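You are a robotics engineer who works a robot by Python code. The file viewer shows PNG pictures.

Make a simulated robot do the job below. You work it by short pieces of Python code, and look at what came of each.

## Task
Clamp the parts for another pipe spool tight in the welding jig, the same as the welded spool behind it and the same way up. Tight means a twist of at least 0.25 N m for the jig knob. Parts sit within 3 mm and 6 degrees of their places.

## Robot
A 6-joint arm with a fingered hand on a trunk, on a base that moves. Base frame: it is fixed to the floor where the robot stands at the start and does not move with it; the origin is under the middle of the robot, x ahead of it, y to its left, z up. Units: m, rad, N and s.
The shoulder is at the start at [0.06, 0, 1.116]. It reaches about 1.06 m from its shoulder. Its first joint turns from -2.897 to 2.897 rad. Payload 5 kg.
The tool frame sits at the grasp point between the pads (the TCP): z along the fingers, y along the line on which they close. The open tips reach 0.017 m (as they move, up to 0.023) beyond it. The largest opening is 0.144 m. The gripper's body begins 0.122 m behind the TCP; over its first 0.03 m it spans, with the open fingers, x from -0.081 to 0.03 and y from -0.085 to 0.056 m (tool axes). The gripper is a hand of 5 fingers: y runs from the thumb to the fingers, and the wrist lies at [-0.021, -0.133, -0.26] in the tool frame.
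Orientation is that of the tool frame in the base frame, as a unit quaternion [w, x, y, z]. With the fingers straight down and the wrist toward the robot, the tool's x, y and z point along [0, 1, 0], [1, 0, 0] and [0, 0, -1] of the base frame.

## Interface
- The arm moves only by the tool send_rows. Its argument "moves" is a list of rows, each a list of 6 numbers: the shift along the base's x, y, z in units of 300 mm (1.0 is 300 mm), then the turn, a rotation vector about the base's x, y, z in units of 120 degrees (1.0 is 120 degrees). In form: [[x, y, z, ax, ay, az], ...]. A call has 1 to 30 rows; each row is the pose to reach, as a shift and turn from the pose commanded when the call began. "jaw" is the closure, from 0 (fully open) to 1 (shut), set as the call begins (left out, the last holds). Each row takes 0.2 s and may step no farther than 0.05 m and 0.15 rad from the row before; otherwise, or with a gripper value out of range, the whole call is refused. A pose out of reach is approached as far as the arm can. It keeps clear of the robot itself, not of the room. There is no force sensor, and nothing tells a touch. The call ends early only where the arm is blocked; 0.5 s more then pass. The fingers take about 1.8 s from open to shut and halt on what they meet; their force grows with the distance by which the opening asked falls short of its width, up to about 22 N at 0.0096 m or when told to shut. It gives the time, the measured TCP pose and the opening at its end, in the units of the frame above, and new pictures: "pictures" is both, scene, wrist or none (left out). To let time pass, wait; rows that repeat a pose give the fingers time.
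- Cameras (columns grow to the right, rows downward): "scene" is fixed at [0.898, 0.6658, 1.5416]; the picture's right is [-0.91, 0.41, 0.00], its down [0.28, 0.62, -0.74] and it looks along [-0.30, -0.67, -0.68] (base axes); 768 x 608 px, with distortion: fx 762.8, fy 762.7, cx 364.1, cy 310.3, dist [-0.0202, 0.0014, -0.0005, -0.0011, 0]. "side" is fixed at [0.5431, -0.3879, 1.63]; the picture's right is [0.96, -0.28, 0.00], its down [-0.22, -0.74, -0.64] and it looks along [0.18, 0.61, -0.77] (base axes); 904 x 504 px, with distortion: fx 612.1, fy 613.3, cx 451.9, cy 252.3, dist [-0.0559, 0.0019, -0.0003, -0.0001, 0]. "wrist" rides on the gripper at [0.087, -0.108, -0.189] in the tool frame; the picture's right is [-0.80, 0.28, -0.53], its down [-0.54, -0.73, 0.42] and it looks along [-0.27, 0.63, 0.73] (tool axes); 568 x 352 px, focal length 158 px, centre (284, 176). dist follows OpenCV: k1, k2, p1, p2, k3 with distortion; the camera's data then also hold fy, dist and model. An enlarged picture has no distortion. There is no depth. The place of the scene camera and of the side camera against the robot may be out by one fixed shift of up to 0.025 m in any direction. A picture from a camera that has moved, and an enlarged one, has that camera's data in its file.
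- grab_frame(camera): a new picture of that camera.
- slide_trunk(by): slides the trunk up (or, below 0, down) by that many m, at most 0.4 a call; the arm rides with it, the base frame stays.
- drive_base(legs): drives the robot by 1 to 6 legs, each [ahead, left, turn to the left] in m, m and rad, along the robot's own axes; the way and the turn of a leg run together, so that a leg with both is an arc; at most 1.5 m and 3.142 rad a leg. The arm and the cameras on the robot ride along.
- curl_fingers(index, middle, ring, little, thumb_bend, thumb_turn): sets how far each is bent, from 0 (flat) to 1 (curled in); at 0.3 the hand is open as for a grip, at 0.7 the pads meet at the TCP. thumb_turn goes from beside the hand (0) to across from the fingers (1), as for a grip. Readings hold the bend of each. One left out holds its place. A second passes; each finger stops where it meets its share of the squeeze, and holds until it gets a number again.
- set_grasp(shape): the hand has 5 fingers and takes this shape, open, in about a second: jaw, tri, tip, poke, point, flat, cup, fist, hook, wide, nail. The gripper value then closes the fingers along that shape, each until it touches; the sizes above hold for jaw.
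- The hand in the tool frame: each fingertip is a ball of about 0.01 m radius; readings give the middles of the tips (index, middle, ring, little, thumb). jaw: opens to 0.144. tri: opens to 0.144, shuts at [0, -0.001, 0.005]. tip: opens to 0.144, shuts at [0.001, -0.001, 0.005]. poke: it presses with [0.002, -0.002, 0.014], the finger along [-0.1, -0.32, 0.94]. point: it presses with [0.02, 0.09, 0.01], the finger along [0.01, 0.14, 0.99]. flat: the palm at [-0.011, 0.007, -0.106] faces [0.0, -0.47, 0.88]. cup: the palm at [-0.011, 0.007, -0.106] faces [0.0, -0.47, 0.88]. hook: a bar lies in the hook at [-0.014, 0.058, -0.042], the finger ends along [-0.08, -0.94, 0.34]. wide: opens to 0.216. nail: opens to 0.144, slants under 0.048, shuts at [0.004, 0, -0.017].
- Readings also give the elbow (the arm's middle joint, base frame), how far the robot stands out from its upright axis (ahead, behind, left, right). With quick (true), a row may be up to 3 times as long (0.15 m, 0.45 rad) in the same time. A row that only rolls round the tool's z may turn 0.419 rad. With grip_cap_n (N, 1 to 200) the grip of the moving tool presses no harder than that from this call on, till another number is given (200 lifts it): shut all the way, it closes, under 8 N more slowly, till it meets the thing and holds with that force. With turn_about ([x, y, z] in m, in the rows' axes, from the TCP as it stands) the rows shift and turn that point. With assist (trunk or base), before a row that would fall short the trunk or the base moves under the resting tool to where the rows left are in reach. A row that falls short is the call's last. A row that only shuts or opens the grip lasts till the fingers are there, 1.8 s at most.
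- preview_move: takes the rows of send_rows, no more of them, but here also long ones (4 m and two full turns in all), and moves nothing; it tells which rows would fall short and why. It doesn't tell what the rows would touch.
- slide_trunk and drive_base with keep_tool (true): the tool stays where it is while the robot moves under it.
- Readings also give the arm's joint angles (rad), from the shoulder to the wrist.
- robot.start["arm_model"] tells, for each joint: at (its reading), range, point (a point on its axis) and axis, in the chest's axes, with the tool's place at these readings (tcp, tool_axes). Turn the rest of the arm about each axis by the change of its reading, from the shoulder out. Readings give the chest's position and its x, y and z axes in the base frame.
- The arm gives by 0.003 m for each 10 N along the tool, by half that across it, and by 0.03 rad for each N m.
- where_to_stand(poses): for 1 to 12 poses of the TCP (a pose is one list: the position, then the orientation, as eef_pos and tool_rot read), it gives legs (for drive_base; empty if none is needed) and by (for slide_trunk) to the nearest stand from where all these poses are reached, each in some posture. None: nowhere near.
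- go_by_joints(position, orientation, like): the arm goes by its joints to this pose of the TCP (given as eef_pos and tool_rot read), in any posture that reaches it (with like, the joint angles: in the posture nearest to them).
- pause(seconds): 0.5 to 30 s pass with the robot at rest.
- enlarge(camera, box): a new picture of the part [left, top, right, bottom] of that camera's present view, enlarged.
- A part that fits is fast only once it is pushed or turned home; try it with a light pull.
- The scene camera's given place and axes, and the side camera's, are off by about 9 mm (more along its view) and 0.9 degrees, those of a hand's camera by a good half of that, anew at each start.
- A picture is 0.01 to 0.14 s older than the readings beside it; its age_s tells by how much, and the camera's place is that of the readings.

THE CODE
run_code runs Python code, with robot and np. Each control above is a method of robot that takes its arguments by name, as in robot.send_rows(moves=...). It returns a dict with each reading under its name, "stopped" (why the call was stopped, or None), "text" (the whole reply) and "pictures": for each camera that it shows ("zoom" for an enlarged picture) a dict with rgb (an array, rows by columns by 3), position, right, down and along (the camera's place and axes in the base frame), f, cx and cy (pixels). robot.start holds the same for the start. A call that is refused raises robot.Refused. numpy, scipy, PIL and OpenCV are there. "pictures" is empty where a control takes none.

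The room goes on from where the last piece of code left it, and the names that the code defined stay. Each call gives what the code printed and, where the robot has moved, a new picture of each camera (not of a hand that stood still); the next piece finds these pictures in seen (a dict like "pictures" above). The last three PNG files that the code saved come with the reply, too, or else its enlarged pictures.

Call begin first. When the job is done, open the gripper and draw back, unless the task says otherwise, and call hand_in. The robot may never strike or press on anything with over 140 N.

Request:
begin()

```text
The code runs in /workdir/runs/start0.
time_s: 0.0
eef_pos: [0.5208, 0.1326, 1.1842]
tool_rot: [-0.001, 0.706, 0.708, 0.0]
width: 0.1435
shape: jaw
bend: [0.3, 0.3, 0.3, 0.3, 0.3, 0.97]
fingertips: [[0.0082, 0.0803, 0.0054], [-0.0158, 0.0819, 0.0061], [-0.0392, 0.0828, -0.0003], [-0.0616, 0.0792, -0.0258], [0.0003, -0.0829, 0.0035]]
joint angles: [-0.323, -0.295, 0.0, 2.012, -0.518, 0.958, 0.19]
elbow: [-0.0019, -0.0227, 1.4648]
trunk travel left (down, up): [-0.525, 0.065]
robot x, y, heading: [-0.0007, -0.0017, -0.005]
stands out: [0.63, 0.319, 0.319, 0.319]
chest position: [0.0017, 0.0003, 1.1159]
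chest axes: [[1.0, 0.0, -0.0004], [0.0, 1.0, -0.0006], [0.0004, 0.0006, 1.0]]
at 0 s; pictures: scene, wrist, side
```

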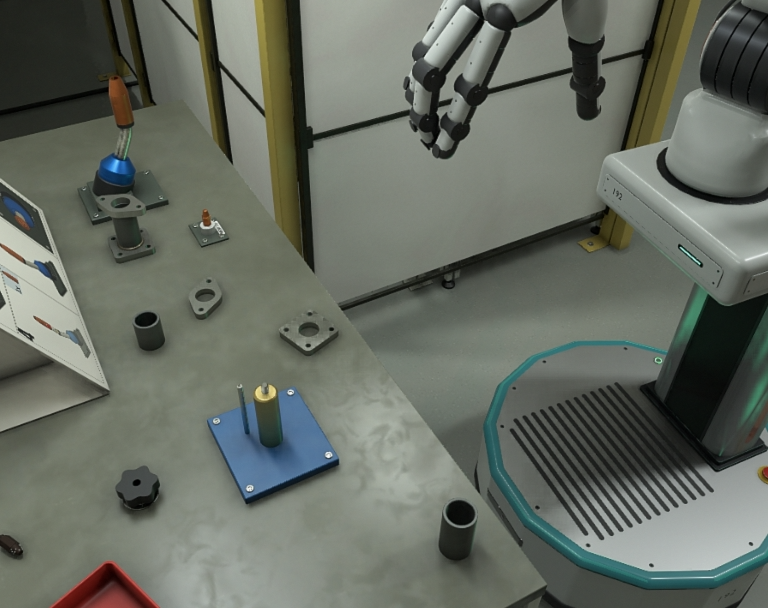

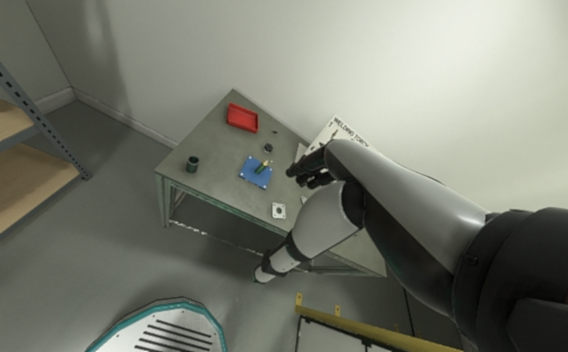

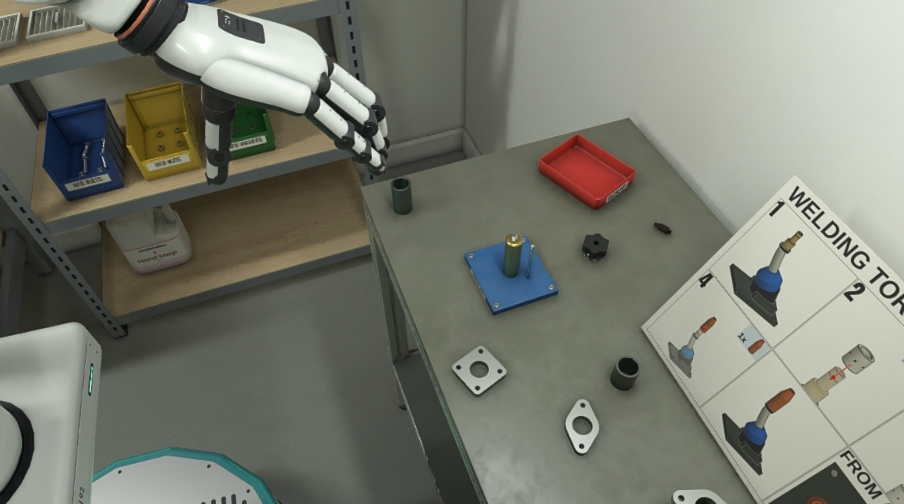

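```python
import numpy as np, cv2, time
from PIL import Image
print(robot.start.keys())
print(robot.start['arm_model'])
def save(p,name):
    Image.fromarray(np.asarray(p['rgb']).astype(np.uint8)).save(name)
def zoom(cam,box,name):
    r=robot.enlarge(camera=cam,box=box)
    p=r['pictures']['zoom']; save(p,name); print(name,{k:(v if k!='rgb' else np.shape(v)) for k,v in p.items()})
    return p
z1=zoom('scene',[70,160,198,280],'a.png')
z2=zoom('scene',[195,365,355,510],'b.png')
z3=zoom('scene',[120,260,350,370],'c.png')
print({k:{kk:vv for kk,vv in v.items() if kk!='rgb'} for k,v in robot.start['pictures'].items()})
```

```text
dict_keys(['stopped', 'text', 'time_s', 'eef_pos', 'tool_rot', 'width', 'shape', 'bend', 'fingertips', 'joint angles', 'elbow', 'trunk travel left (down, up)', 'robot x, y, heading', 'stands out', 'chest position', 'chest axes', 'pictures', 'arm_model'])
{'at': [-0.32376, -0.29514, 0.0, 2.01254, -0.51766, 0.95819, 0.18937], 'range': [[-2.86234, 2.86234], [-1.46608, 2.05949], [0.0, 0.0], [0.03491, 2.56563], [-2.86234, 2.86234], [-2.86234, 2.86234], [-3.00197, 3.00197]], 'point': [[0.0597, -0.0006, -0.1714], [0.0596, -0.0007, 0.0003], [0.0303, -0.0106, 0.1018], [-0.0026, -0.0218, 0.35], [0.1259, 0.0214, 0.3697], [0.3876, 0.1092, 0.3291], [0.4298, 0.1093, 0.2732]], 'axis': [[0.0004, 0.0006, -1.0], [-0.3181, 0.9481, 0.0005], [0.0, 0.0, 0.0], [-0.3181, 0.9481, 0.0005], [0.9379, 0.3148, -0.1455], [0.1706, 0.8512, -0.4964], [0.6021, 0.0013, -0.7984]], 'slides': [False, False, False, False, False, False, False], 'tcp': [0.521, 0.1309, 0.0689], 'tool_axes': [[-0.0005, 1.0, 0.0013], [1.0, 0.0005, 0.0003], [0.0003, 0.0013, -1.0]]}
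a.png {'position': array([0.898 , 0.6658, 1.5416]), 'right': array([-0.912 ,  0.4101,  0.    ]), 'down': array([ 0.2771,  0.6163, -0.7371]), 'along': array([-0.3023, -0.6723, -0.6757]), 'f': 3853.8, 'cx': 1548.1, 'cy': 761.1, 'age_s': 0.045, 'rgb': (608, 768, 3)}
b.png {'position': array([0.898 , 0.6658, 1.5416]), 'right': array([-0.912 ,  0.4101,  0.    ]), 'down': array([ 0.2771,  0.6163, -0.7371]), 'along': array([-0.3023, -0.6723, -0.6757]), 'f': 3187.2, 'cx': 756.6, 'cy': -228.7, 'age_s': 0.045, 'rgb': (608, 768, 3)}
c.png {'position': array([0.898 , 0.6658, 1.5416]), 'right': array([-0.912 ,  0.4101,  0.    ]), 'down': array([ 0.2771,  0.6163, -0.7371]), 'along': array([-0.3023, -0.6723, -0.6757]), 'f': 2543.8, 'cx': 814.9, 'cy': 288.0, 'age_s': 0.045, 'rgb': (608, 768, 3)}
{'scene': {'position': array([0.898 , 0.6658, 1.5416]), 'right': array([-0.912 ,  0.4101,  0.    ]), 'down': array([ 0.2771,  0.6163, -0.7371]), 'along': array([-0.3023, -0.6723, -0.6757]), 'f': 762.8, 'cx': 364.1, 'cy': 310.3, 'fy': 762.7, 'dist': array([-0.0202,  0.0014, -0.0005, -0.0011,  0.    ]), 'model': 'radial', 'age_s': 0.045}, 'wrist': {'position': array([0.4123, 0.2202, 1.3732]), 'right': array([ 0.2855, -0.7956,  0.5344]), 'down': array([-0.7253, -0.5438, -0.4221]), 'along': array([ 0.6264, -0.267 , -0.7323]), 'f': 158.1, 'cx': 284.0, 'cy': 176.0, 'age_s': 0.026}, 'side': {'position': array([ 0.5431, -0.3879,  1.63  ]), 'right': array([ 0.9599, -0.2802,  0.    ]), 'down': array([-0.216 , -0.74  , -0.6369]), 'along': array([ 0.1785,  0.6114, -0.7709]), 'f': 612.1, 'cx': 451.9, 'cy': 252.3, 'fy': 613.3, 'dist': array([-0.0559,  0.0019, -0.0003, -0.0001,  0.    ]), 'model': 'radial', 'age_s': 0.039}}
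at 0 s; pictures: a.png, b.png, c.png
```

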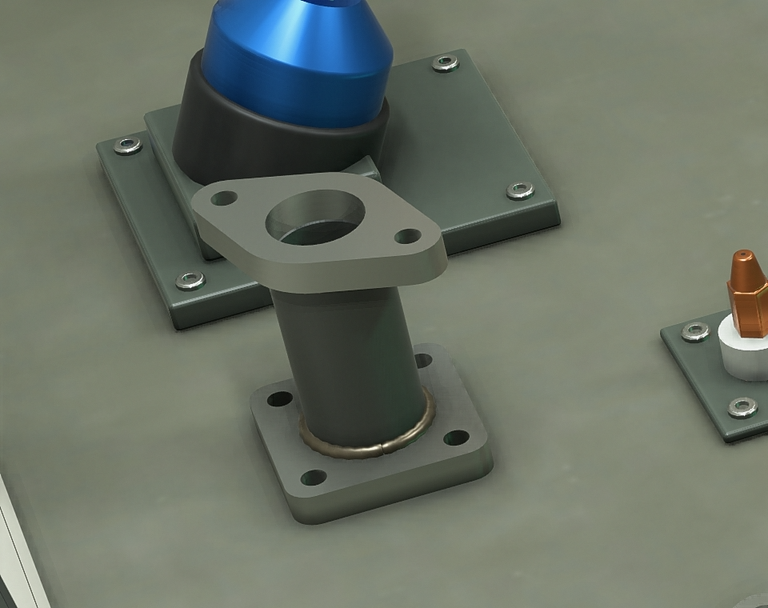

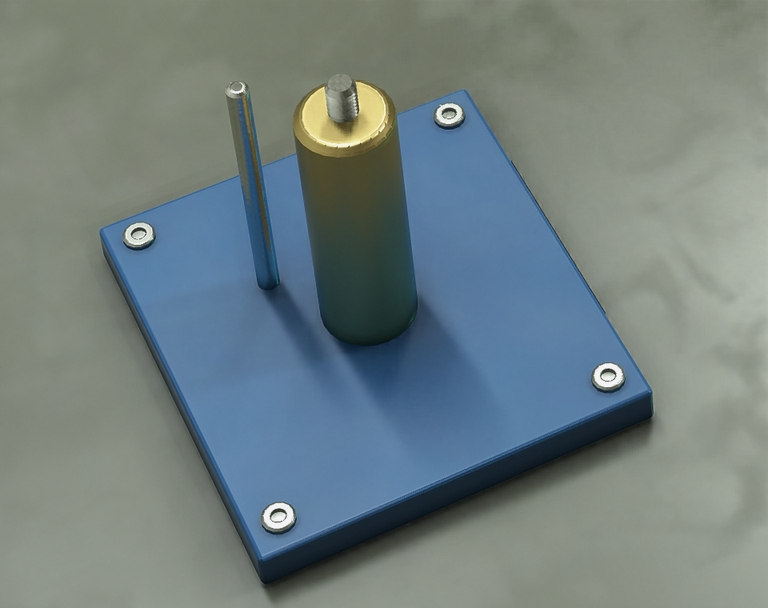

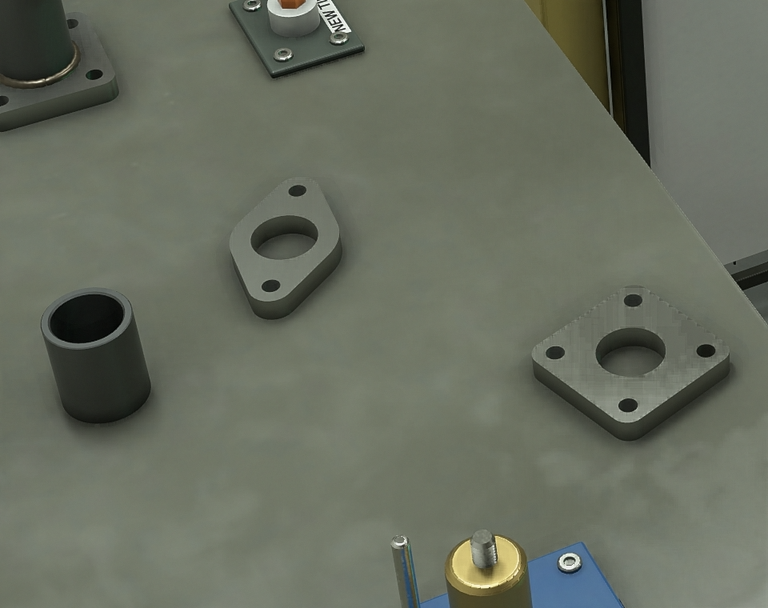

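```python
z4=zoom('scene',[80,440,200,530],'a.png')
z5=zoom('scene',[400,480,520,575],'b.png')
z6=zoom('side',[440,210,640,330],'c.png')
```

```text
a.png {'position': array([0.898 , 0.6658, 1.5416]), 'right': array([-0.912 ,  0.4101,  0.    ]), 'down': array([ 0.2771,  0.6163, -0.7371]), 'along': array([-0.3023, -0.6723, -0.6757]), 'f': 4850.6, 'cx': 1812.3, 'cy': -810.7, 'age_s': 0.045, 'rgb': (608, 768, 3)}
b.png {'position': array([0.898 , 0.6658, 1.5416]), 'right': array([-0.912 ,  0.4101,  0.    ]), 'down': array([ 0.2771,  0.6163, -0.7371]), 'along': array([-0.3023, -0.6723, -0.6757]), 'f': 4838.0, 'cx': -227.1, 'cy': -1078.3, 'age_s': 0.045, 'rgb': (608, 768, 3)}
c.png {'position': array([ 0.5431, -0.3879,  1.63  ]), 'right': array([ 0.9599, -0.2802,  0.    ]), 'down': array([-0.216 , -0.74  , -0.6369]), 'along': array([ 0.1785,  0.6114, -0.7709]), 'f': 2573.5, 'cx': 78.9, 'cy': 178.3, 'age_s': 0.039, 'rgb': (506, 904, 3)}
at 0 s; pictures: a.png, b.png, c.png
```

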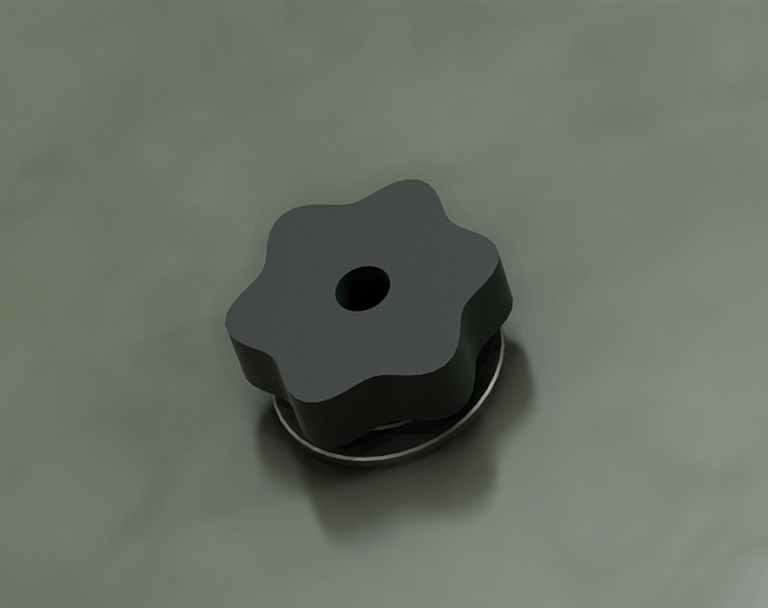

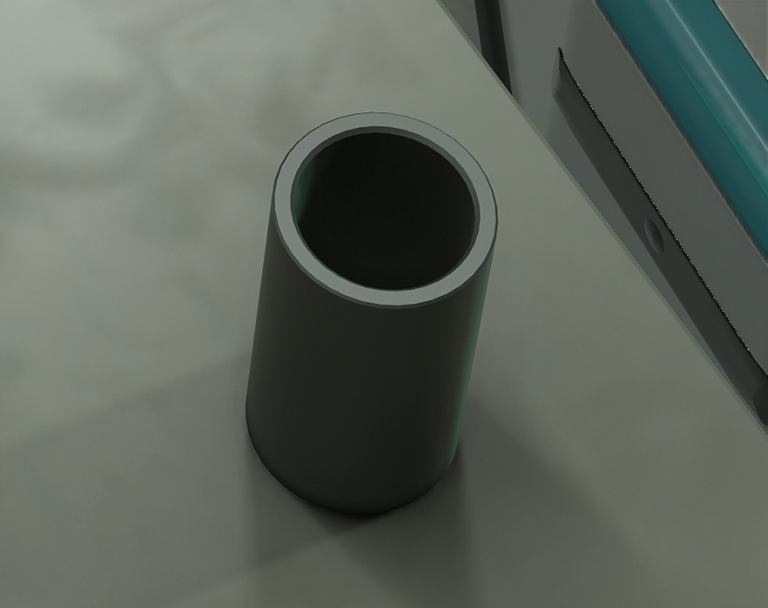

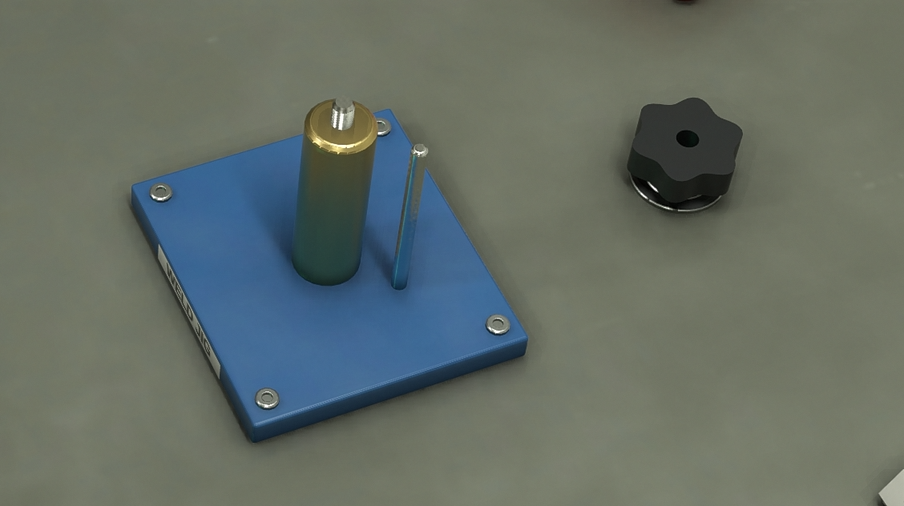

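```python
z7=zoom('side',[430,330,670,470],'a.png')
z8=zoom('side',[340,150,490,240],'b.png')
z9=zoom('side',[620,420,770,504],'c.png')
```

```text
a.png {'position': array([ 0.5431, -0.3879,  1.63  ]), 'right': array([ 0.9599, -0.2802,  0.    ]), 'down': array([-0.216 , -0.74  , -0.6369]), 'along': array([ 0.1785,  0.6114, -0.7709]), 'f': 2168.1, 'cx': 98.9, 'cy': -275.0, 'age_s': 0.039, 'rgb': (506, 904, 3)}
b.png {'position': array([ 0.5431, -0.3879,  1.63  ]), 'right': array([ 0.9599, -0.2802,  0.    ]), 'down': array([-0.216 , -0.74  , -0.6369]), 'along': array([ 0.1785,  0.6114, -0.7709]), 'f': 3441.0, 'cx': 660.3, 'cy': 575.6, 'age_s': 0.039, 'rgb': (506, 904, 3)}
c.png {'position': array([ 0.5431, -0.3879,  1.63  ]), 'right': array([ 0.9599, -0.2802,  0.    ]), 'down': array([-0.216 , -0.74  , -0.6369]), 'along': array([ 0.1785,  0.6114, -0.7709]), 'f': 3480.1, 'cx': -958.4, 'cy': -960.4, 'age_s': 0.039, 'rgb': (506, 904, 3)}
at 0 s; pictures: a.png, b.png, c.png
```

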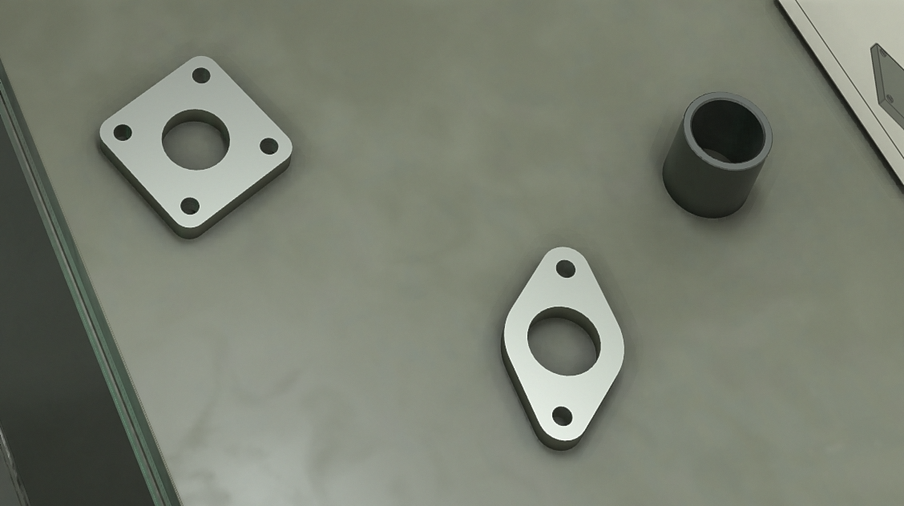

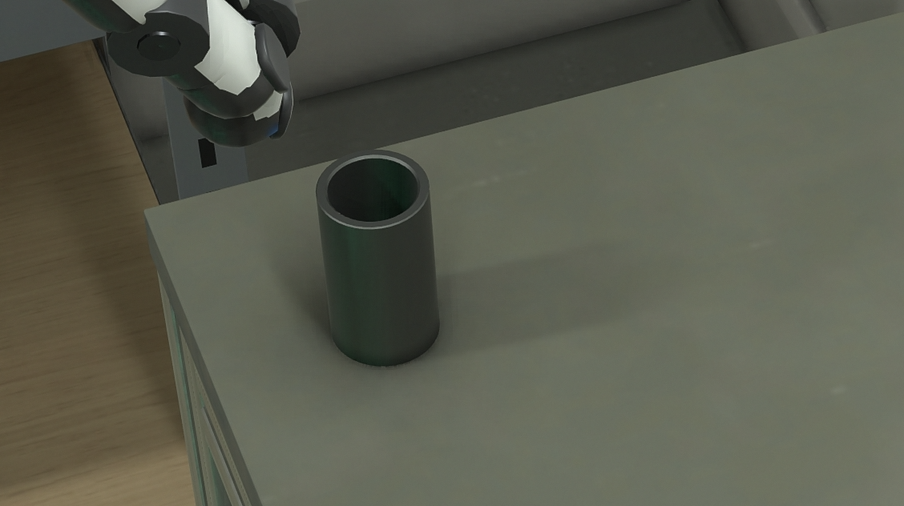

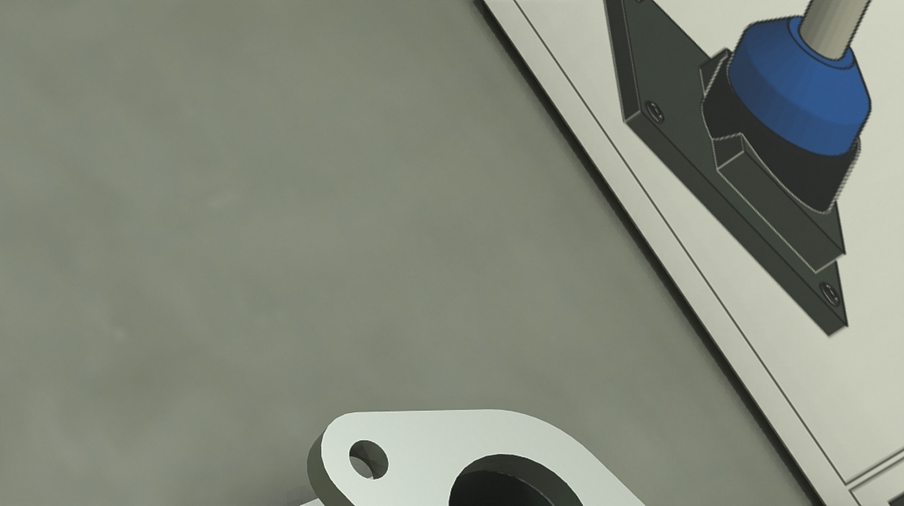

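```python
def ray(p,u,v):
    d=np.array(p['along'])+np.array(p['right'])*(u-p['cx'])/p['f']+np.array(p['down'])*(v-p['cy'])/p.get('fy',p['f'])
    return np.array(p['position'],float), d/np.linalg.norm(d)
def tri(*rays):
    A=np.zeros((3,3));b=np.zeros(3)
    for o,d in rays:
        M=np.eye(3)-np.outer(d,d);A+=M;b+=M@o
    X=np.linalg.solve(A,b)
    return X,[float(np.linalg.norm(np.cross(X-o,d))) for o,d in rays]
def onz(p,u,v,z):
    o,d=ray(p,u,v);return o+d*(z-o[2])/d[2]
corr={
'sq1':((z3,633,300),(z7,190,206)),'sq2':((z3,706,351),(z7,122,132)),'sq3':((z3,628,405),(z7,201,75)),'sq4':((z3,555,353),(z7,269,146)),
'ov1':((z3,297,190),(z7,562,416)),'ov2':((z3,271,286),(z7,565,268)),
'j1':((z2,139,234),(z6,497,324)),'j2':((z2,449,113),(z6,267,397)),'j3':((z2,608,375),(z6,161,191)),'j4':((z2,279,516),(z6,380,126)),
'stud':((z2,340,82),(z6,343,103)),'pin':((z2,237,87),(z6,420,149)),'mand':((z2,345,114),(z6,342,125)),
'knob':((z4,362,288),(z6,687,138)),'long':((z5,385,209),(z8,373,189)),'short':((z3,87,317),(z7,728,131)),
'sam':((z1,407,236),(z9,369,459))}
np.set_printoptions(precision=4,suppress=True,linewidth=150)
for k,(a,b) in corr.items():
    X,e=tri(ray(*a),ray(*b));print(k,X,np.round(e,4))
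```

```text
sq1 [ 0.6755 -0.024   0.8744] [0.0097 0.0097]
sq2 [0.6602 0.0139 0.874 ] [0.0093 0.0093]
sq3 [0.6975 0.029  0.8747] [0.0093 0.0093]
sq4 [ 0.7128 -0.0087  0.8746] [0.0096 0.0096]
ov1 [ 0.7764 -0.141   0.8764] [0.0103 0.0103]
ov2 [ 0.801  -0.0892  0.8762] [0.0101 0.0101]
j1 [0.8339 0.1014 0.8794] [0.0089 0.0089]
j2 [0.7442 0.0954 0.8789] [0.0089 0.0089]
j3 [0.7373 0.196  0.8789] [0.0082 0.0082]
j4 [0.8271 0.2019 0.8795] [0.0085 0.0085]
stud [0.7854 0.1486 0.9648] [0.0085 0.0085]
pin [0.8071 0.1298 0.9541] [0.0089 0.0089]
mand [0.7856 0.1486 0.9532] [0.0089 0.0089]
knob [0.9316 0.1546 0.8899] [0.0086 0.0086]
long [0.6609 0.3407 0.9237] [0.0067 0.0067]
short [ 0.8715 -0.0677  0.906 ] [0.01 0.01]
sam [ 0.8347 -0.251   0.9464] [0.0107 0.0107]
at 0 s; pictures: none, as the robot has not moved
```

```python
import pickle
from scipy.spatial.transform import Rotation as Rot
def q2R(q): return Rot.from_quat([q[1],q[2],q[3],q[0]])
def R2q(R):
    q=R.as_quat(); return [float(q[3]),float(q[0]),float(q[1]),float(q[2])]
R0=Rot.from_matrix(np.array([[0,1,0],[1,0,0],[0,0,-1.]]).T)
def Rz(deg): return Rot.from_euler('z',deg,degrees=True)
def Ry(deg): return Rot.from_euler('y',deg,degrees=True)
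def Rx(deg): return Rot.from_euler('x',deg,degrees=True)
S={'r':robot.start}
S['p']=np.array(robot.start['eef_pos'],float); S['R']=q2R(robot.start['tool_rot'])
def meas(r=None):
    r=r or S['r']; return np.array(r['eef_pos'],float),q2R(r['tool_rot'])
def rows_to(p,R,step=0.04,astep=0.12,p0=None,Rs=None):
    p0=S['p'] if p0 is None else p0; Rs=S['R'] if Rs is None else Rs
    dp=np.array(p)-p0; rv=(R*Rs.inv()).as_rotvec()
    n=max(1,int(np.ceil(max(np.linalg.norm(dp)/step,np.linalg.norm(rv)/astep)-1e-9)))
    return [list(map(float,np.r_[dp*(i/n)/0.3,rv*(i/n)/np.deg2rad(120)])) for i in range(1,n+1)]
def rep(r=None):
    r=r or S['r']; p,R=meas(r)
    print('t',r['time_s'],'pos',p,'err mm',np.round((p-S['p'])*1000,1),'rot err deg',np.round(np.rad2deg((R*S['R'].inv()).as_rotvec()),2),'w',r['width'],'stop',r['stopped'])
def go(p=None,R=None,step=0.04,astep=0.12,hold=0,quiet=False,**kw):
    p=S['p'] if p is None else np.array(p,float); R=S['R'] if R is None else R
    while True:
        rows=rows_to(p,R,step,astep)
        last=len(rows)+hold<=30
        rr=rows+[rows[-1]]*hold if last else rows[:min(30,len(rows)-1)]
        r=robot.send_rows(moves=rr,**kw); S['r']=r
        S['p']=S['p']+np.array(rr[-1][:3])*0.3; S['R']=Rot.from_rotvec(np.array(rr[-1][3:])*np.deg2rad(120))*S['R']
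        if r['stopped']:
            print('STOPPED',r['text']); S['p'],S['R']=meas(r); return r
        if last: break
    if not quiet: rep()
    return r
def prev(p,R):
    r=robot.preview_move(moves=rows_to(p,R,0.1,0.3)); return r['text']
print(robot.start['eef_pos'],robot.start['tool_rot'])
for p,R in [([0.70,0.05,1.05],R0),([0.93,0.155,0.89],R0),([0.685,0,0.88],Rz(20)*R0),([0.66,0.34,0.92],R0),([0.785,0.149,0.97],Rz(60)*R0),([0.785,0.149,0.97],Rz(-60)*R0)]:
    print(p,prev(p,R))
```

```text
[0.5208, 0.1326, 1.1842] [-0.001, 0.706, 0.708, 0.0]
[0.7, 0.05, 1.05] every row is in reach
fingertips at the last pose, as now bent (base frame): [[0.782, 0.058, 1.045], [0.783, 0.033, 1.044], [0.784, 0.01, 1.05], [0.78, -0.012, 1.076], [0.618, 0.049, 1.047]]
[0.93, 0.155, 0.89] every row is in reach
fingertips at the last pose, as now bent (base frame): [[1.012, 0.163, 0.885], [1.013, 0.138, 0.884], [1.014, 0.115, 0.89], [1.01, 0.093, 0.916], [0.848, 0.154, 0.887]]
[0.685, 0, 0.88] every row is in reach
fingertips at the last pose, as now bent (base frame): [[0.759, 0.035, 0.875], [0.768, 0.012, 0.874], [0.777, -0.009, 0.88], [0.782, -0.031, 0.906], [0.608, -0.029, 0.877]]
[0.66, 0.34, 0.92] every row is in reach
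fingertips at the last pose, as now bent (base frame): [[0.742, 0.348, 0.915], [0.743, 0.323, 0.914], [0.744, 0.3, 0.92], [0.74, 0.278, 0.946], [0.578, 0.339, 0.917]]
[0.785, 0.149, 0.97] every row is in reach
fingertips at the last pose, as now bent (base frame): [[0.819, 0.223, 0.965], [0.841, 0.211, 0.964], [0.861, 0.2, 0.97], [0.879, 0.187, 0.996], [0.744, 0.076, 0.967]]
[0.785, 0.149, 0.97] every row is in reach
fingertips at the last pose, as now bent (base frame): [[0.834, 0.082, 0.965], [0.813, 0.069, 0.964], [0.793, 0.057, 0.97], [0.773, 0.048, 0.996], [0.744, 0.22, 0.967]]
at 0 s; pictures: scene, wrist, side
```

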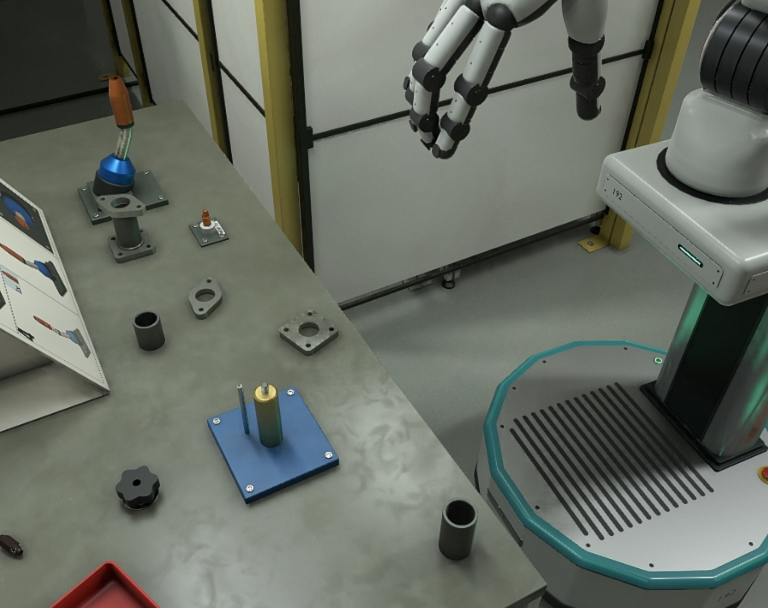

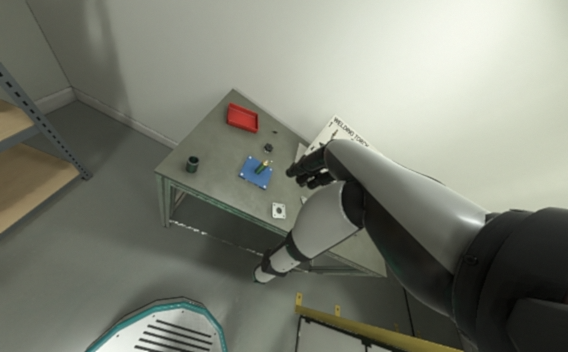

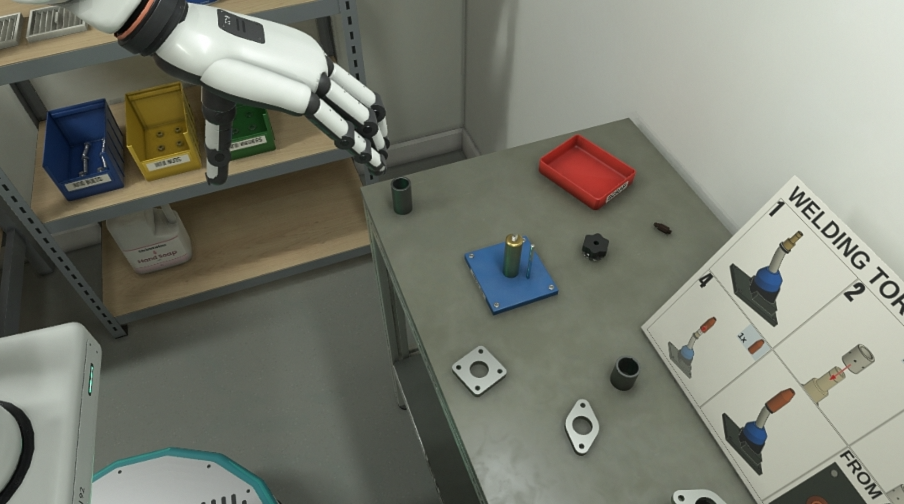

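```python
def proj(p,X):
    X=np.atleast_2d(X)-np.array(p['position']); z=X@np.array(p['along'])
    x=X@np.array(p['right'])/z; y=X@np.array(p['down'])/z
    if 'dist' in p and p['dist'] is not None:
        k1,k2,p1,p2,k3=p['dist']; r2=x*x+y*y; f=1+k1*r2+k2*r2**2+k3*r2**3
        x,y=x*f+2*p1*x*y+p2*(r2+2*x*x), y*f+p1*(r2+2*y*y)+2*p2*x*y
    return np.c_[p['cx']+p['f']*x,p['cy']+p.get('fy',p['f'])*y]
SZ={'scene':(768,608),'side':(904,504),'wrist':(568,352)}
def frame(cam):
    r=robot.grab_frame(camera=cam); return r['pictures'][cam],r
def zoom_at(cam,uv,mag=6):
    W,H=SZ[cam]; w,h=W/mag,H/mag
    l=int(round(np.clip(uv[0]-w/2,0,W-w-1))); t=int(round(np.clip(uv[1]-h/2,0,H-h-1)))
    r=robot.enlarge(camera=cam,box=[l,t,l+int(round(w)),t+int(round(h))]); p=r['pictures']['zoom']; p['cam']=cam
    p['tcp']=(r.get('eef_pos'),r.get('tool_rot'))
    return p
P0={k:tri(ray(*a),ray(*b))[0] for k,(a,b) in corr.items()}
go([0.68,0.03,1.10]); go([0.68,0.03,1.0])
w,r=frame('wrist'); print(r.keys(), r.get('eef_pos'))
a=zoom_at('wrist',proj(w,[0.785,0.149,0.9])[0],5); save(a,'a.png')
b=zoom_at('wrist',proj(w,[0.686,0.0,0.874])[0],5); save(b,'b.png'); print({k:v for k,v in b.items() if k!='rgb'})
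```

```text
t 2.3 pos [0.681  0.0291 1.0992] err mm [ 1.  -0.9 -0.8] rot err deg [-0.08  0.08  0.  ] w 0.1439 stop None
t 3.4 pos [0.6808 0.0299 0.9997] err mm [ 0.8 -0.1 -0.3] rot err deg [-0.08  0.08  0.  ] w 0.1439 stop None
dict_keys(['stopped', 'text', 'taken', 'pictures']) None
{'position': array([0.5731, 0.1154, 1.1893]), 'right': array([ 0.2878, -0.7946,  0.5345]), 'down': array([-0.7254, -0.5453, -0.4201]), 'along': array([ 0.6253, -0.2669, -0.7334]), 'f': 787.8, 'cx': 388.6, 'cy': -93.1, 'age_s': 0.036, 'cam': 'wrist', 'tcp': (None, None)}
at 3 s; pictures: scene, wrist, side, a.png, b.png
```

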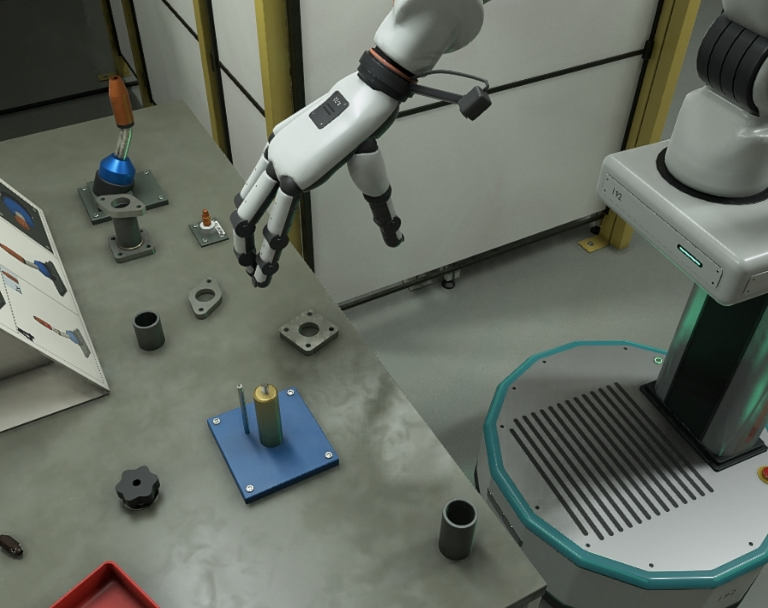

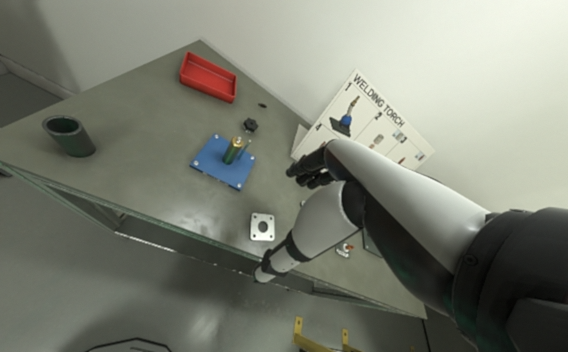

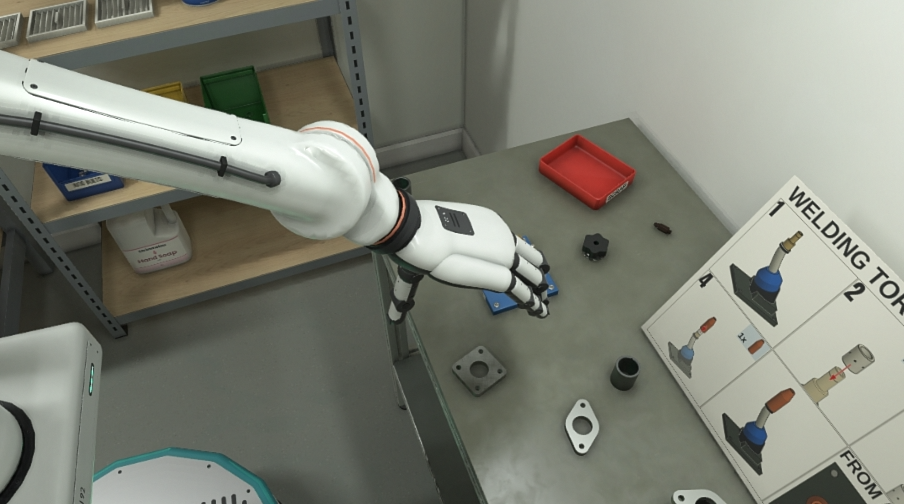

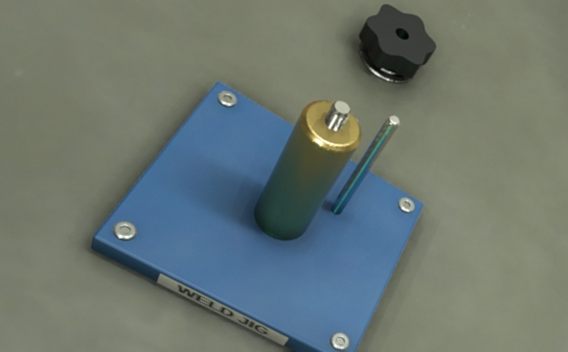

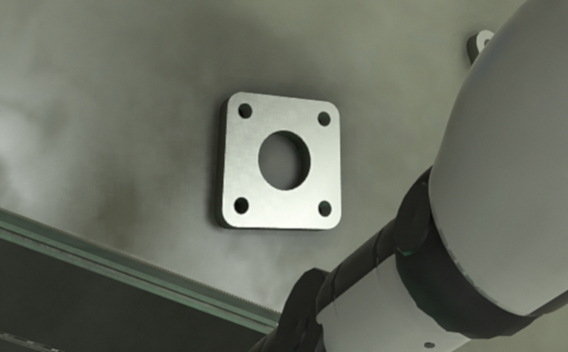

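```python
views=[]
targets={'jig':[0.785,0.149,0.89],'sq':[0.686,0.002,0.874],'ov':[0.789,-0.115,0.874],'knob':[0.93,0.155,0.89],'long':[0.661,0.341,0.91]}
def collect():
    w,_=frame('wrist'); v={'tcp':meas(),'w':w,'z':{},'cmd':(S['p'].copy(),S['R']),'q':S['r']['joint angles']}
    for k,X in targets.items():
        uv=proj(w,X)[0]; d=(np.array(X)-w['position'])@w['along']
        if d>0.05 and 20<uv[0]<548 and 20<uv[1]<332:
            size=(0.17 if k=='jig' else 0.1)*158/d*(1+((uv[0]-284)**2+(uv[1]-176)**2)/158**2)**.5
            v['z'][k]=zoom_at('wrist',uv,min(6,352/size))
    views.append(v)
collect()
poses=[([0.70,-0.12,1.0],Rz(0)*R0),([0.68,-0.10,1.02],Rz(35)*R0),([0.76,0.0,1.02],Rz(60)*R0),([0.80,0.05,1.03],Rz(20)*R0),([0.82,0.05,1.04],Rz(-20)*R0),([0.72,0.05,1.02],Rz(-45)*R0),([0.70,0.15,1.03],Rz(-70)*R0),([0.72,0.18,1.03],Rz(-20)*R0),([0.72,0.1,1.03],Ry(20)*R0),([0.70,-0.03,1.03],Ry(-20)*R0),([0.70,-0.03,1.03],Rx(20)*R0),([0.70,0.0,1.03],Rx(-20)*R0)]
for p,R in poses:
    t=prev(p,R)
    if not t.startswith('every'): print('skip',p,t); continue
    go(p,R,hold=2); collect()
def montage(ims,cols,name,size=None):
    ims=[np.asarray(i).astype(np.uint8) for i in ims]
    if size: ims=[cv2.resize(i,size,interpolation=cv2.INTER_AREA) for i in ims]
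    h=max(i.shape[0] for i in ims); w=max(i.shape[1] for i in ims); rows=-(-len(ims)//cols)
    M=np.zeros((rows*h,cols*w,3),np.uint8)
    for n,i in enumerate(ims): M[n//cols*h:n//cols*h+i.shape[0],n%cols*w:n%cols*w+i.shape[1]]=i
    Image.fromarray(M).save(name)
montage([v['z']['jig']['rgb'] for v in views if 'jig' in v['z']],4,'a.png',(284,176))
montage([v['z']['sq']['rgb'] for v in views if 'sq' in v['z']],4,'b.png',(284,176))
```

```text
t 4.7 pos [ 0.7021 -0.122   1.    ] err mm [ 2.1 -2.   0. ] rot err deg [0.16 0.   0.08] w 0.1439 stop None
t 6.7 pos [ 0.6816 -0.1004  1.0192] err mm [ 1.6 -0.4 -0.8] rot err deg [-0.05 -0.1  -0.28] w 0.1439 stop None
t 8.1 pos [0.7602 0.0003 1.0199] err mm [ 0.2  0.3 -0.1] rot err deg [ 0.14  0.08 -0.13] w 0.1439 stop None
t 9.7 pos [0.8016 0.0499 1.0308] err mm [ 1.6 -0.1  0.8] rot err deg [-0.07 -0.09 -0.37] w 0.1439 stop None
t 11.6 pos [0.8221 0.049  1.0397] err mm [ 2.1 -1.  -0.3] rot err deg [-0.31 -0.36 -0.2 ] w 0.1439 stop None
t 13.0 pos [0.7218 0.05   1.0205] err mm [1.8 0.  0.5] rot err deg [-0.21 -0.09  0.03] w 0.144 stop None
t 15.3 pos [0.7009 0.1482 1.0305] err mm [ 0.9 -1.8  0.5] rot err deg [-0.13  0.09 -0.08] w 0.144 stop None
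t 17.4 pos [0.7199 0.179  1.0296] err mm [-0.1 -1.  -0.4] rot err deg [-0.07  0.09  0.05] w 0.144 stop None
t 18.9 pos [0.7193 0.0985 1.0306] err mm [-0.7 -1.5  0.6] rot err deg [ 0.2  -0.13  0.21] w 0.144 stop None
skip [0.7, -0.03, 1.03] would fall short: row 3 (row 3: the arm can't take that pose from this posture; short by 0.019 m and 0.105 rad; another posture of the arm reaches the last pose; with assist the robot looks for a place from which the rows are in reach)
fingertips at the last pose, as now bent (base frame): [[0.778, -0.022, 1.053], [0.78, -0.047, 1.053], [0.779, -0.07, 1.059], [0.766, -0.092, 1.083], [0.624, -0.031, 0.999]]
t 21.2 pos [ 0.7007 -0.0299  1.0299] err mm [ 0.7  0.1 -0.1] rot err deg [ 0.04  0.08 -0.48] w 0.144 stop None
t 23.7 pos [ 0.7005 -0.001   1.0302] err mm [ 0.5 -1.   0.2] rot err deg [ 0.05 -0.12 -0.23] w 0.144 stop None
at 24 s; pictures: scene, wrist, side, a.png, b.png
```

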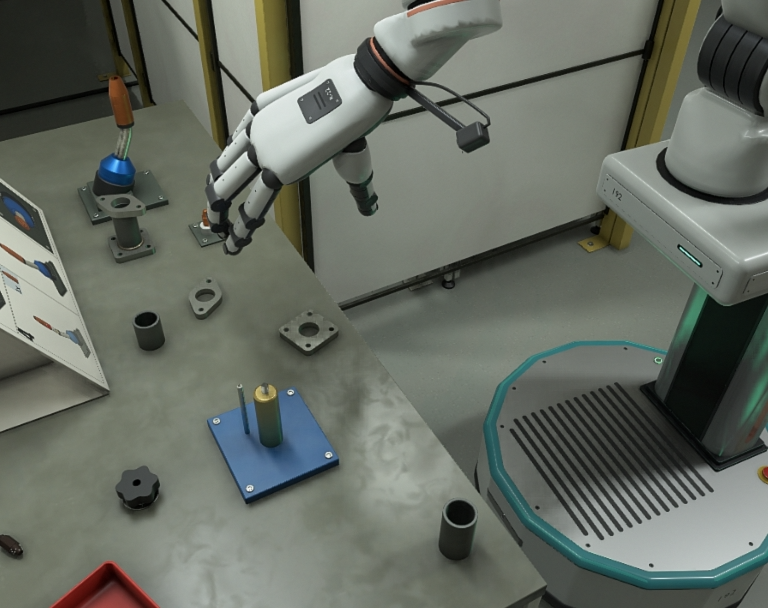

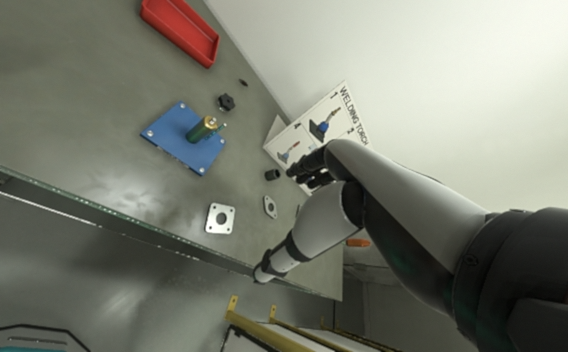

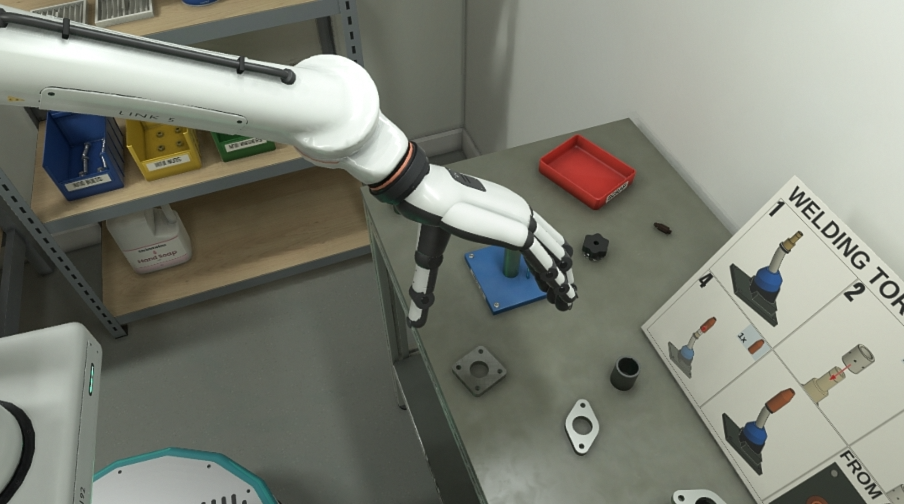

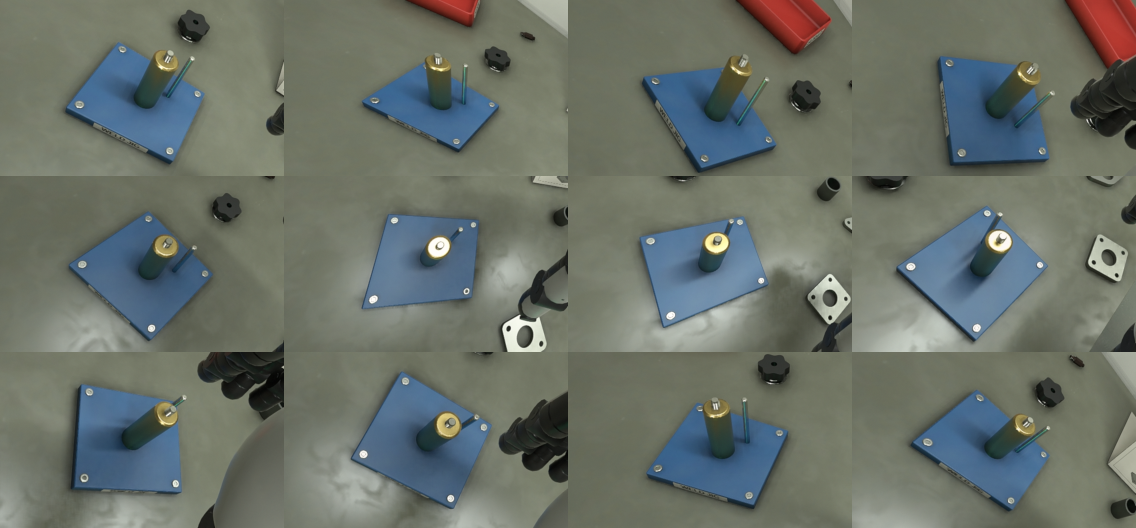

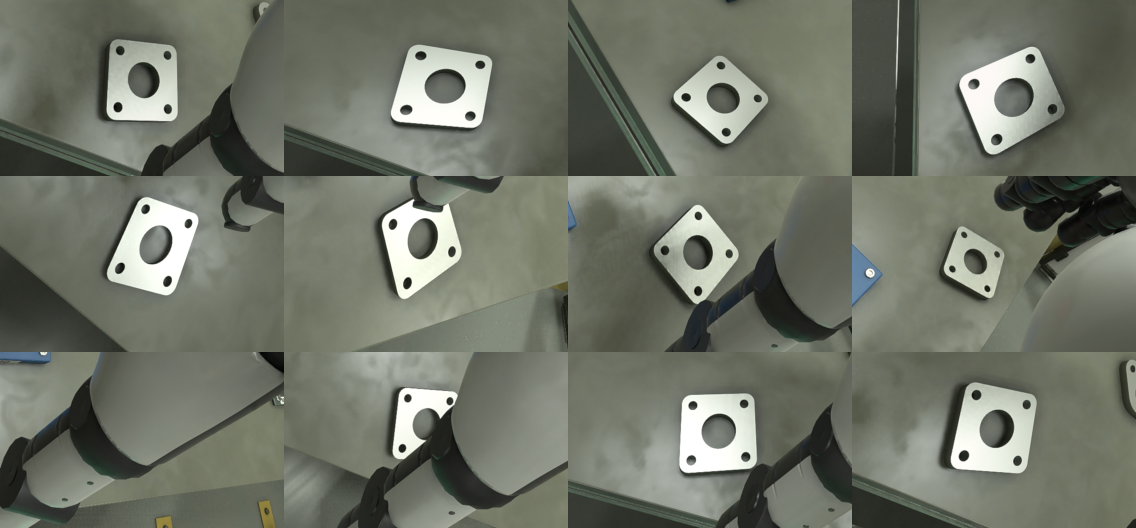

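```python
from scipy import ndimage as ndi
from scipy.optimize import least_squares
def enclosed(mask,amin,amax):
    lab,n=ndi.label(~mask); out=[]
    H,W=mask.shape
    for i,sl in enumerate(ndi.find_objects(lab)):
        m=lab[sl]==i+1; m=ndi.binary_fill_holes(m); a=m.sum()
        if a<amin or a>amax or sl[0].start==0 or sl[1].start==0 or sl[0].stop==H or sl[1].stop==W: continue
        yy,xx=np.nonzero(m); C=np.cov(np.c_[xx,yy].T)+np.eye(2)/12; ea=4*np.pi*np.sqrt(np.linalg.det(C))
        if a/ea<0.95: continue
        out.append((xx.mean()+sl[1].start,yy.mean()+sl[0].start,a))
    return np.array(out).reshape(-1,3)
def circ(c,r,n=48,Rm=None):
    t=np.linspace(0,2*np.pi,n,endpoint=False); P=np.c_[r*np.cos(t),r*np.sin(t),0*t]
    if Rm is not None: P=Rm.apply(P)
    return np.array(c)+P
def carea(p,c,r): return cv2.contourArea(proj(p,circ(c,r)).astype(np.float32))
def match(pred,blobs,tol):
    best=None
    for i in range(len(pred)):
        for b in blobs:
            sh=b[:2]-pred[i]
            if np.linalg.norm(sh)>tol*6: continue
            D=np.linalg.norm((pred+sh)[:,None]-blobs[None,:,:2],axis=2); j=D.argmin(1); d=D.min(1); ok=d<tol
            sc=ok.sum()*1000-d[ok].sum()-0.1*np.linalg.norm(sh)
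            if best is None or sc>best[0]: best=(sc,j,ok)
    return {} if best is None else {i:blobs[best[1][i],:2] for i in range(len(pred)) if best[2][i]}
def det(p,kind,PP):
    im=cv2.GaussianBlur(np.asarray(p['rgb']).astype(np.float32),(0,0),0.7)
    names={'jig':['j1','j2','j3','j4'],'sq':['sq1','sq2','sq3','sq4'],'ov':['ov1','ov2']}[kind]
    X=np.array([PP[n] for n in names]); pred=proj(p,X); r=0.0042 if kind=='jig' else 0.0037
    A=[carea(p,x,r) for x in X]; tol=np.sqrt(np.mean(A))*0.8
    if kind=='jig':
        b=(im[...,2]-im[...,0])/(im.sum(2)+20); masks=[b>0.13]
    else:
        g=im.mean(2); masks=[g>t for t in ([140,120,160] if p.get('cam','x')!='scene' else [85,75])]
    best={}
    for m in masks:
        bl=enclosed(m,min(A)*0.5,max(A)*1.7)
        if len(bl)==0: continue
        mm=match(pred,bl,tol)
        if len(mm)>len(best): best=mm
    return {names[i]:uv for i,uv in best.items()} if len(best)>=2 else {}
obs=[];vis=[]
for i,v in enumerate(views):
    for k in ('jig','sq','ov'):
        if k not in v['z']: continue
        p=v['z'][k]; d=det(p,k,P0)
        for n,uv in d.items(): obs.append((('w',i),p,n,uv))
        print(i,k,{n:np.round(uv-proj(p,P0[n])[0]).tolist() for n,uv in d.items()})
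for p in (z2,z3): p['cam']='scene'
for p in (z6,z7): p['cam']='side'
for p,k in ((z2,'jig'),(z3,'sq'),(z3,'ov'),(z6,'jig'),(z7,'sq'),(z7,'ov')):
    PP=dict(P0)
    for n,(a,b) in corr.items():
        for q in (a,b):
            if q[0] is p: PP[n]=onz(p,q[1],q[2],P0[n][2])
    d=det(p,k,PP); print(p['cam'],k,{n:np.round(uv,1).tolist() for n,uv in d.items()})
    for n,uv in d.items(): obs.append(((p['cam'],0),p,n,uv))
```

```text
0 jig {'j1': [2.0, 10.0], 'j2': [9.0, 5.0]}
0 sq {'sq1': [3.0, -20.0], 'sq2': [13.0, -19.0], 'sq3': [9.0, -10.0], 'sq4': [1.0, -11.0]}
0 ov {}
1 jig {}
1 sq {'sq1': [37.0, -7.0], 'sq2': [53.0, -5.0], 'sq3': [45.0, 6.0], 'sq4': [32.0, 3.0]}
1 ov {'ov1': [-0.0, -3.0], 'ov2': [6.0, 6.0]}
2 jig {'j2': [17.0, 32.0], 'j3': [21.0, 41.0]}
2 sq {'sq1': [30.0, 20.0], 'sq2': [36.0, 26.0], 'sq3': [27.0, 28.0], 'sq4': [22.0, 23.0]}
2 ov {'ov1': [4.0, 4.0], 'ov2': [4.0, 13.0]}
3 jig {'j2': [19.0, 29.0], 'j3': [16.0, 38.0]}
3 sq {'sq1': [48.0, 14.0], 'sq2': [49.0, 24.0], 'sq3': [36.0, 25.0]}
3 ov {}
4 jig {}
4 sq {'sq1': [28.0, -44.0], 'sq3': [29.0, -27.0], 'sq4': [21.0, -30.0]}
4 ov {}
5 jig {}
5 sq {'sq1': [-8.0, -52.0], 'sq2': [2.0, -61.0], 'sq3': [1.0, -49.0]}
5 ov {}
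6 jig {'j1': [-4.0, -2.0], 'j2': [-4.0, -10.0]}
6 sq {'sq1': [-25.0, -23.0], 'sq2': [-20.0, -30.0], 'sq3': [-18.0, -24.0], 'sq4': [-22.0, -19.0]}
6 ov {'ov1': [-31.0, -7.0], 'ov2': [-27.0, -6.0]}
7 jig {'j1': [-18.0, 5.0], 'j2': [-19.0, -0.0], 'j4': [-11.0, 2.0]}
7 sq {'sq1': [-33.0, -1.0], 'sq2': [-32.0, -5.0], 'sq3': [-32.0, -2.0], 'sq4': [-32.0, 1.0]}
7 ov {'ov1': [-34.0, 8.0], 'ov2': [-33.0, 8.0]}
8 jig {'j2': [-14.0, -11.0], 'j3': [-3.0, -10.0], 'j4': [-6.0, 0.0]}
8 sq {}
8 ov {}
9 jig {'j1': [-1.0, -5.0], 'j2': [5.0, -11.0]}
9 sq {'sq2': [7.0, -32.0], 'sq3': [4.0, -26.0], 'sq4': [-1.0, -26.0]}
9 ov {}
10 jig {'j1': [12.0, 9.0], 'j2': [21.0, 3.0]}
10 sq {'sq1': [18.0, -19.0], 'sq2': [28.0, -20.0], 'sq3': [24.0, -10.0], 'sq4': [16.0, -10.0]}
10 ov {}
11 jig {}
11 sq {'sq1': [7.0, -22.0], 'sq2': [18.0, -22.0], 'sq3': [12.0, -12.0], 'sq4': [4.0, -14.0]}
11 ov {'ov1': [-15.0, -16.0], 'ov2': [-12.0, -10.0]}
scene jig {'j1': [138.2, 234.3], 'j2': [448.6, 113.9], 'j3': [607.7, 375.9], 'j4': [277.8, 516.3]}
scene sq {'sq1': [632.7, 300.1], 'sq2': [705.4, 350.4], 'sq3': [627.7, 404.8], 'sq4': [554.9, 352.2]}
scene ov {'ov1': [297.0, 190.4], 'ov2': [270.5, 285.4]}
side jig {'j1': [497.4, 323.7], 'j2': [266.8, 398.0], 'j3': [160.4, 191.6]}
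side sq {'sq1': [189.5, 205.6], 'sq2': [122.1, 132.1], 'sq3': [200.8, 75.0], 'sq4': [268.7, 145.8]}
side ov {'ov1': [561.8, 415.8], 'ov2': [565.3, 268.5]}
at 24 s; pictures: none, as the robot has not moved
```

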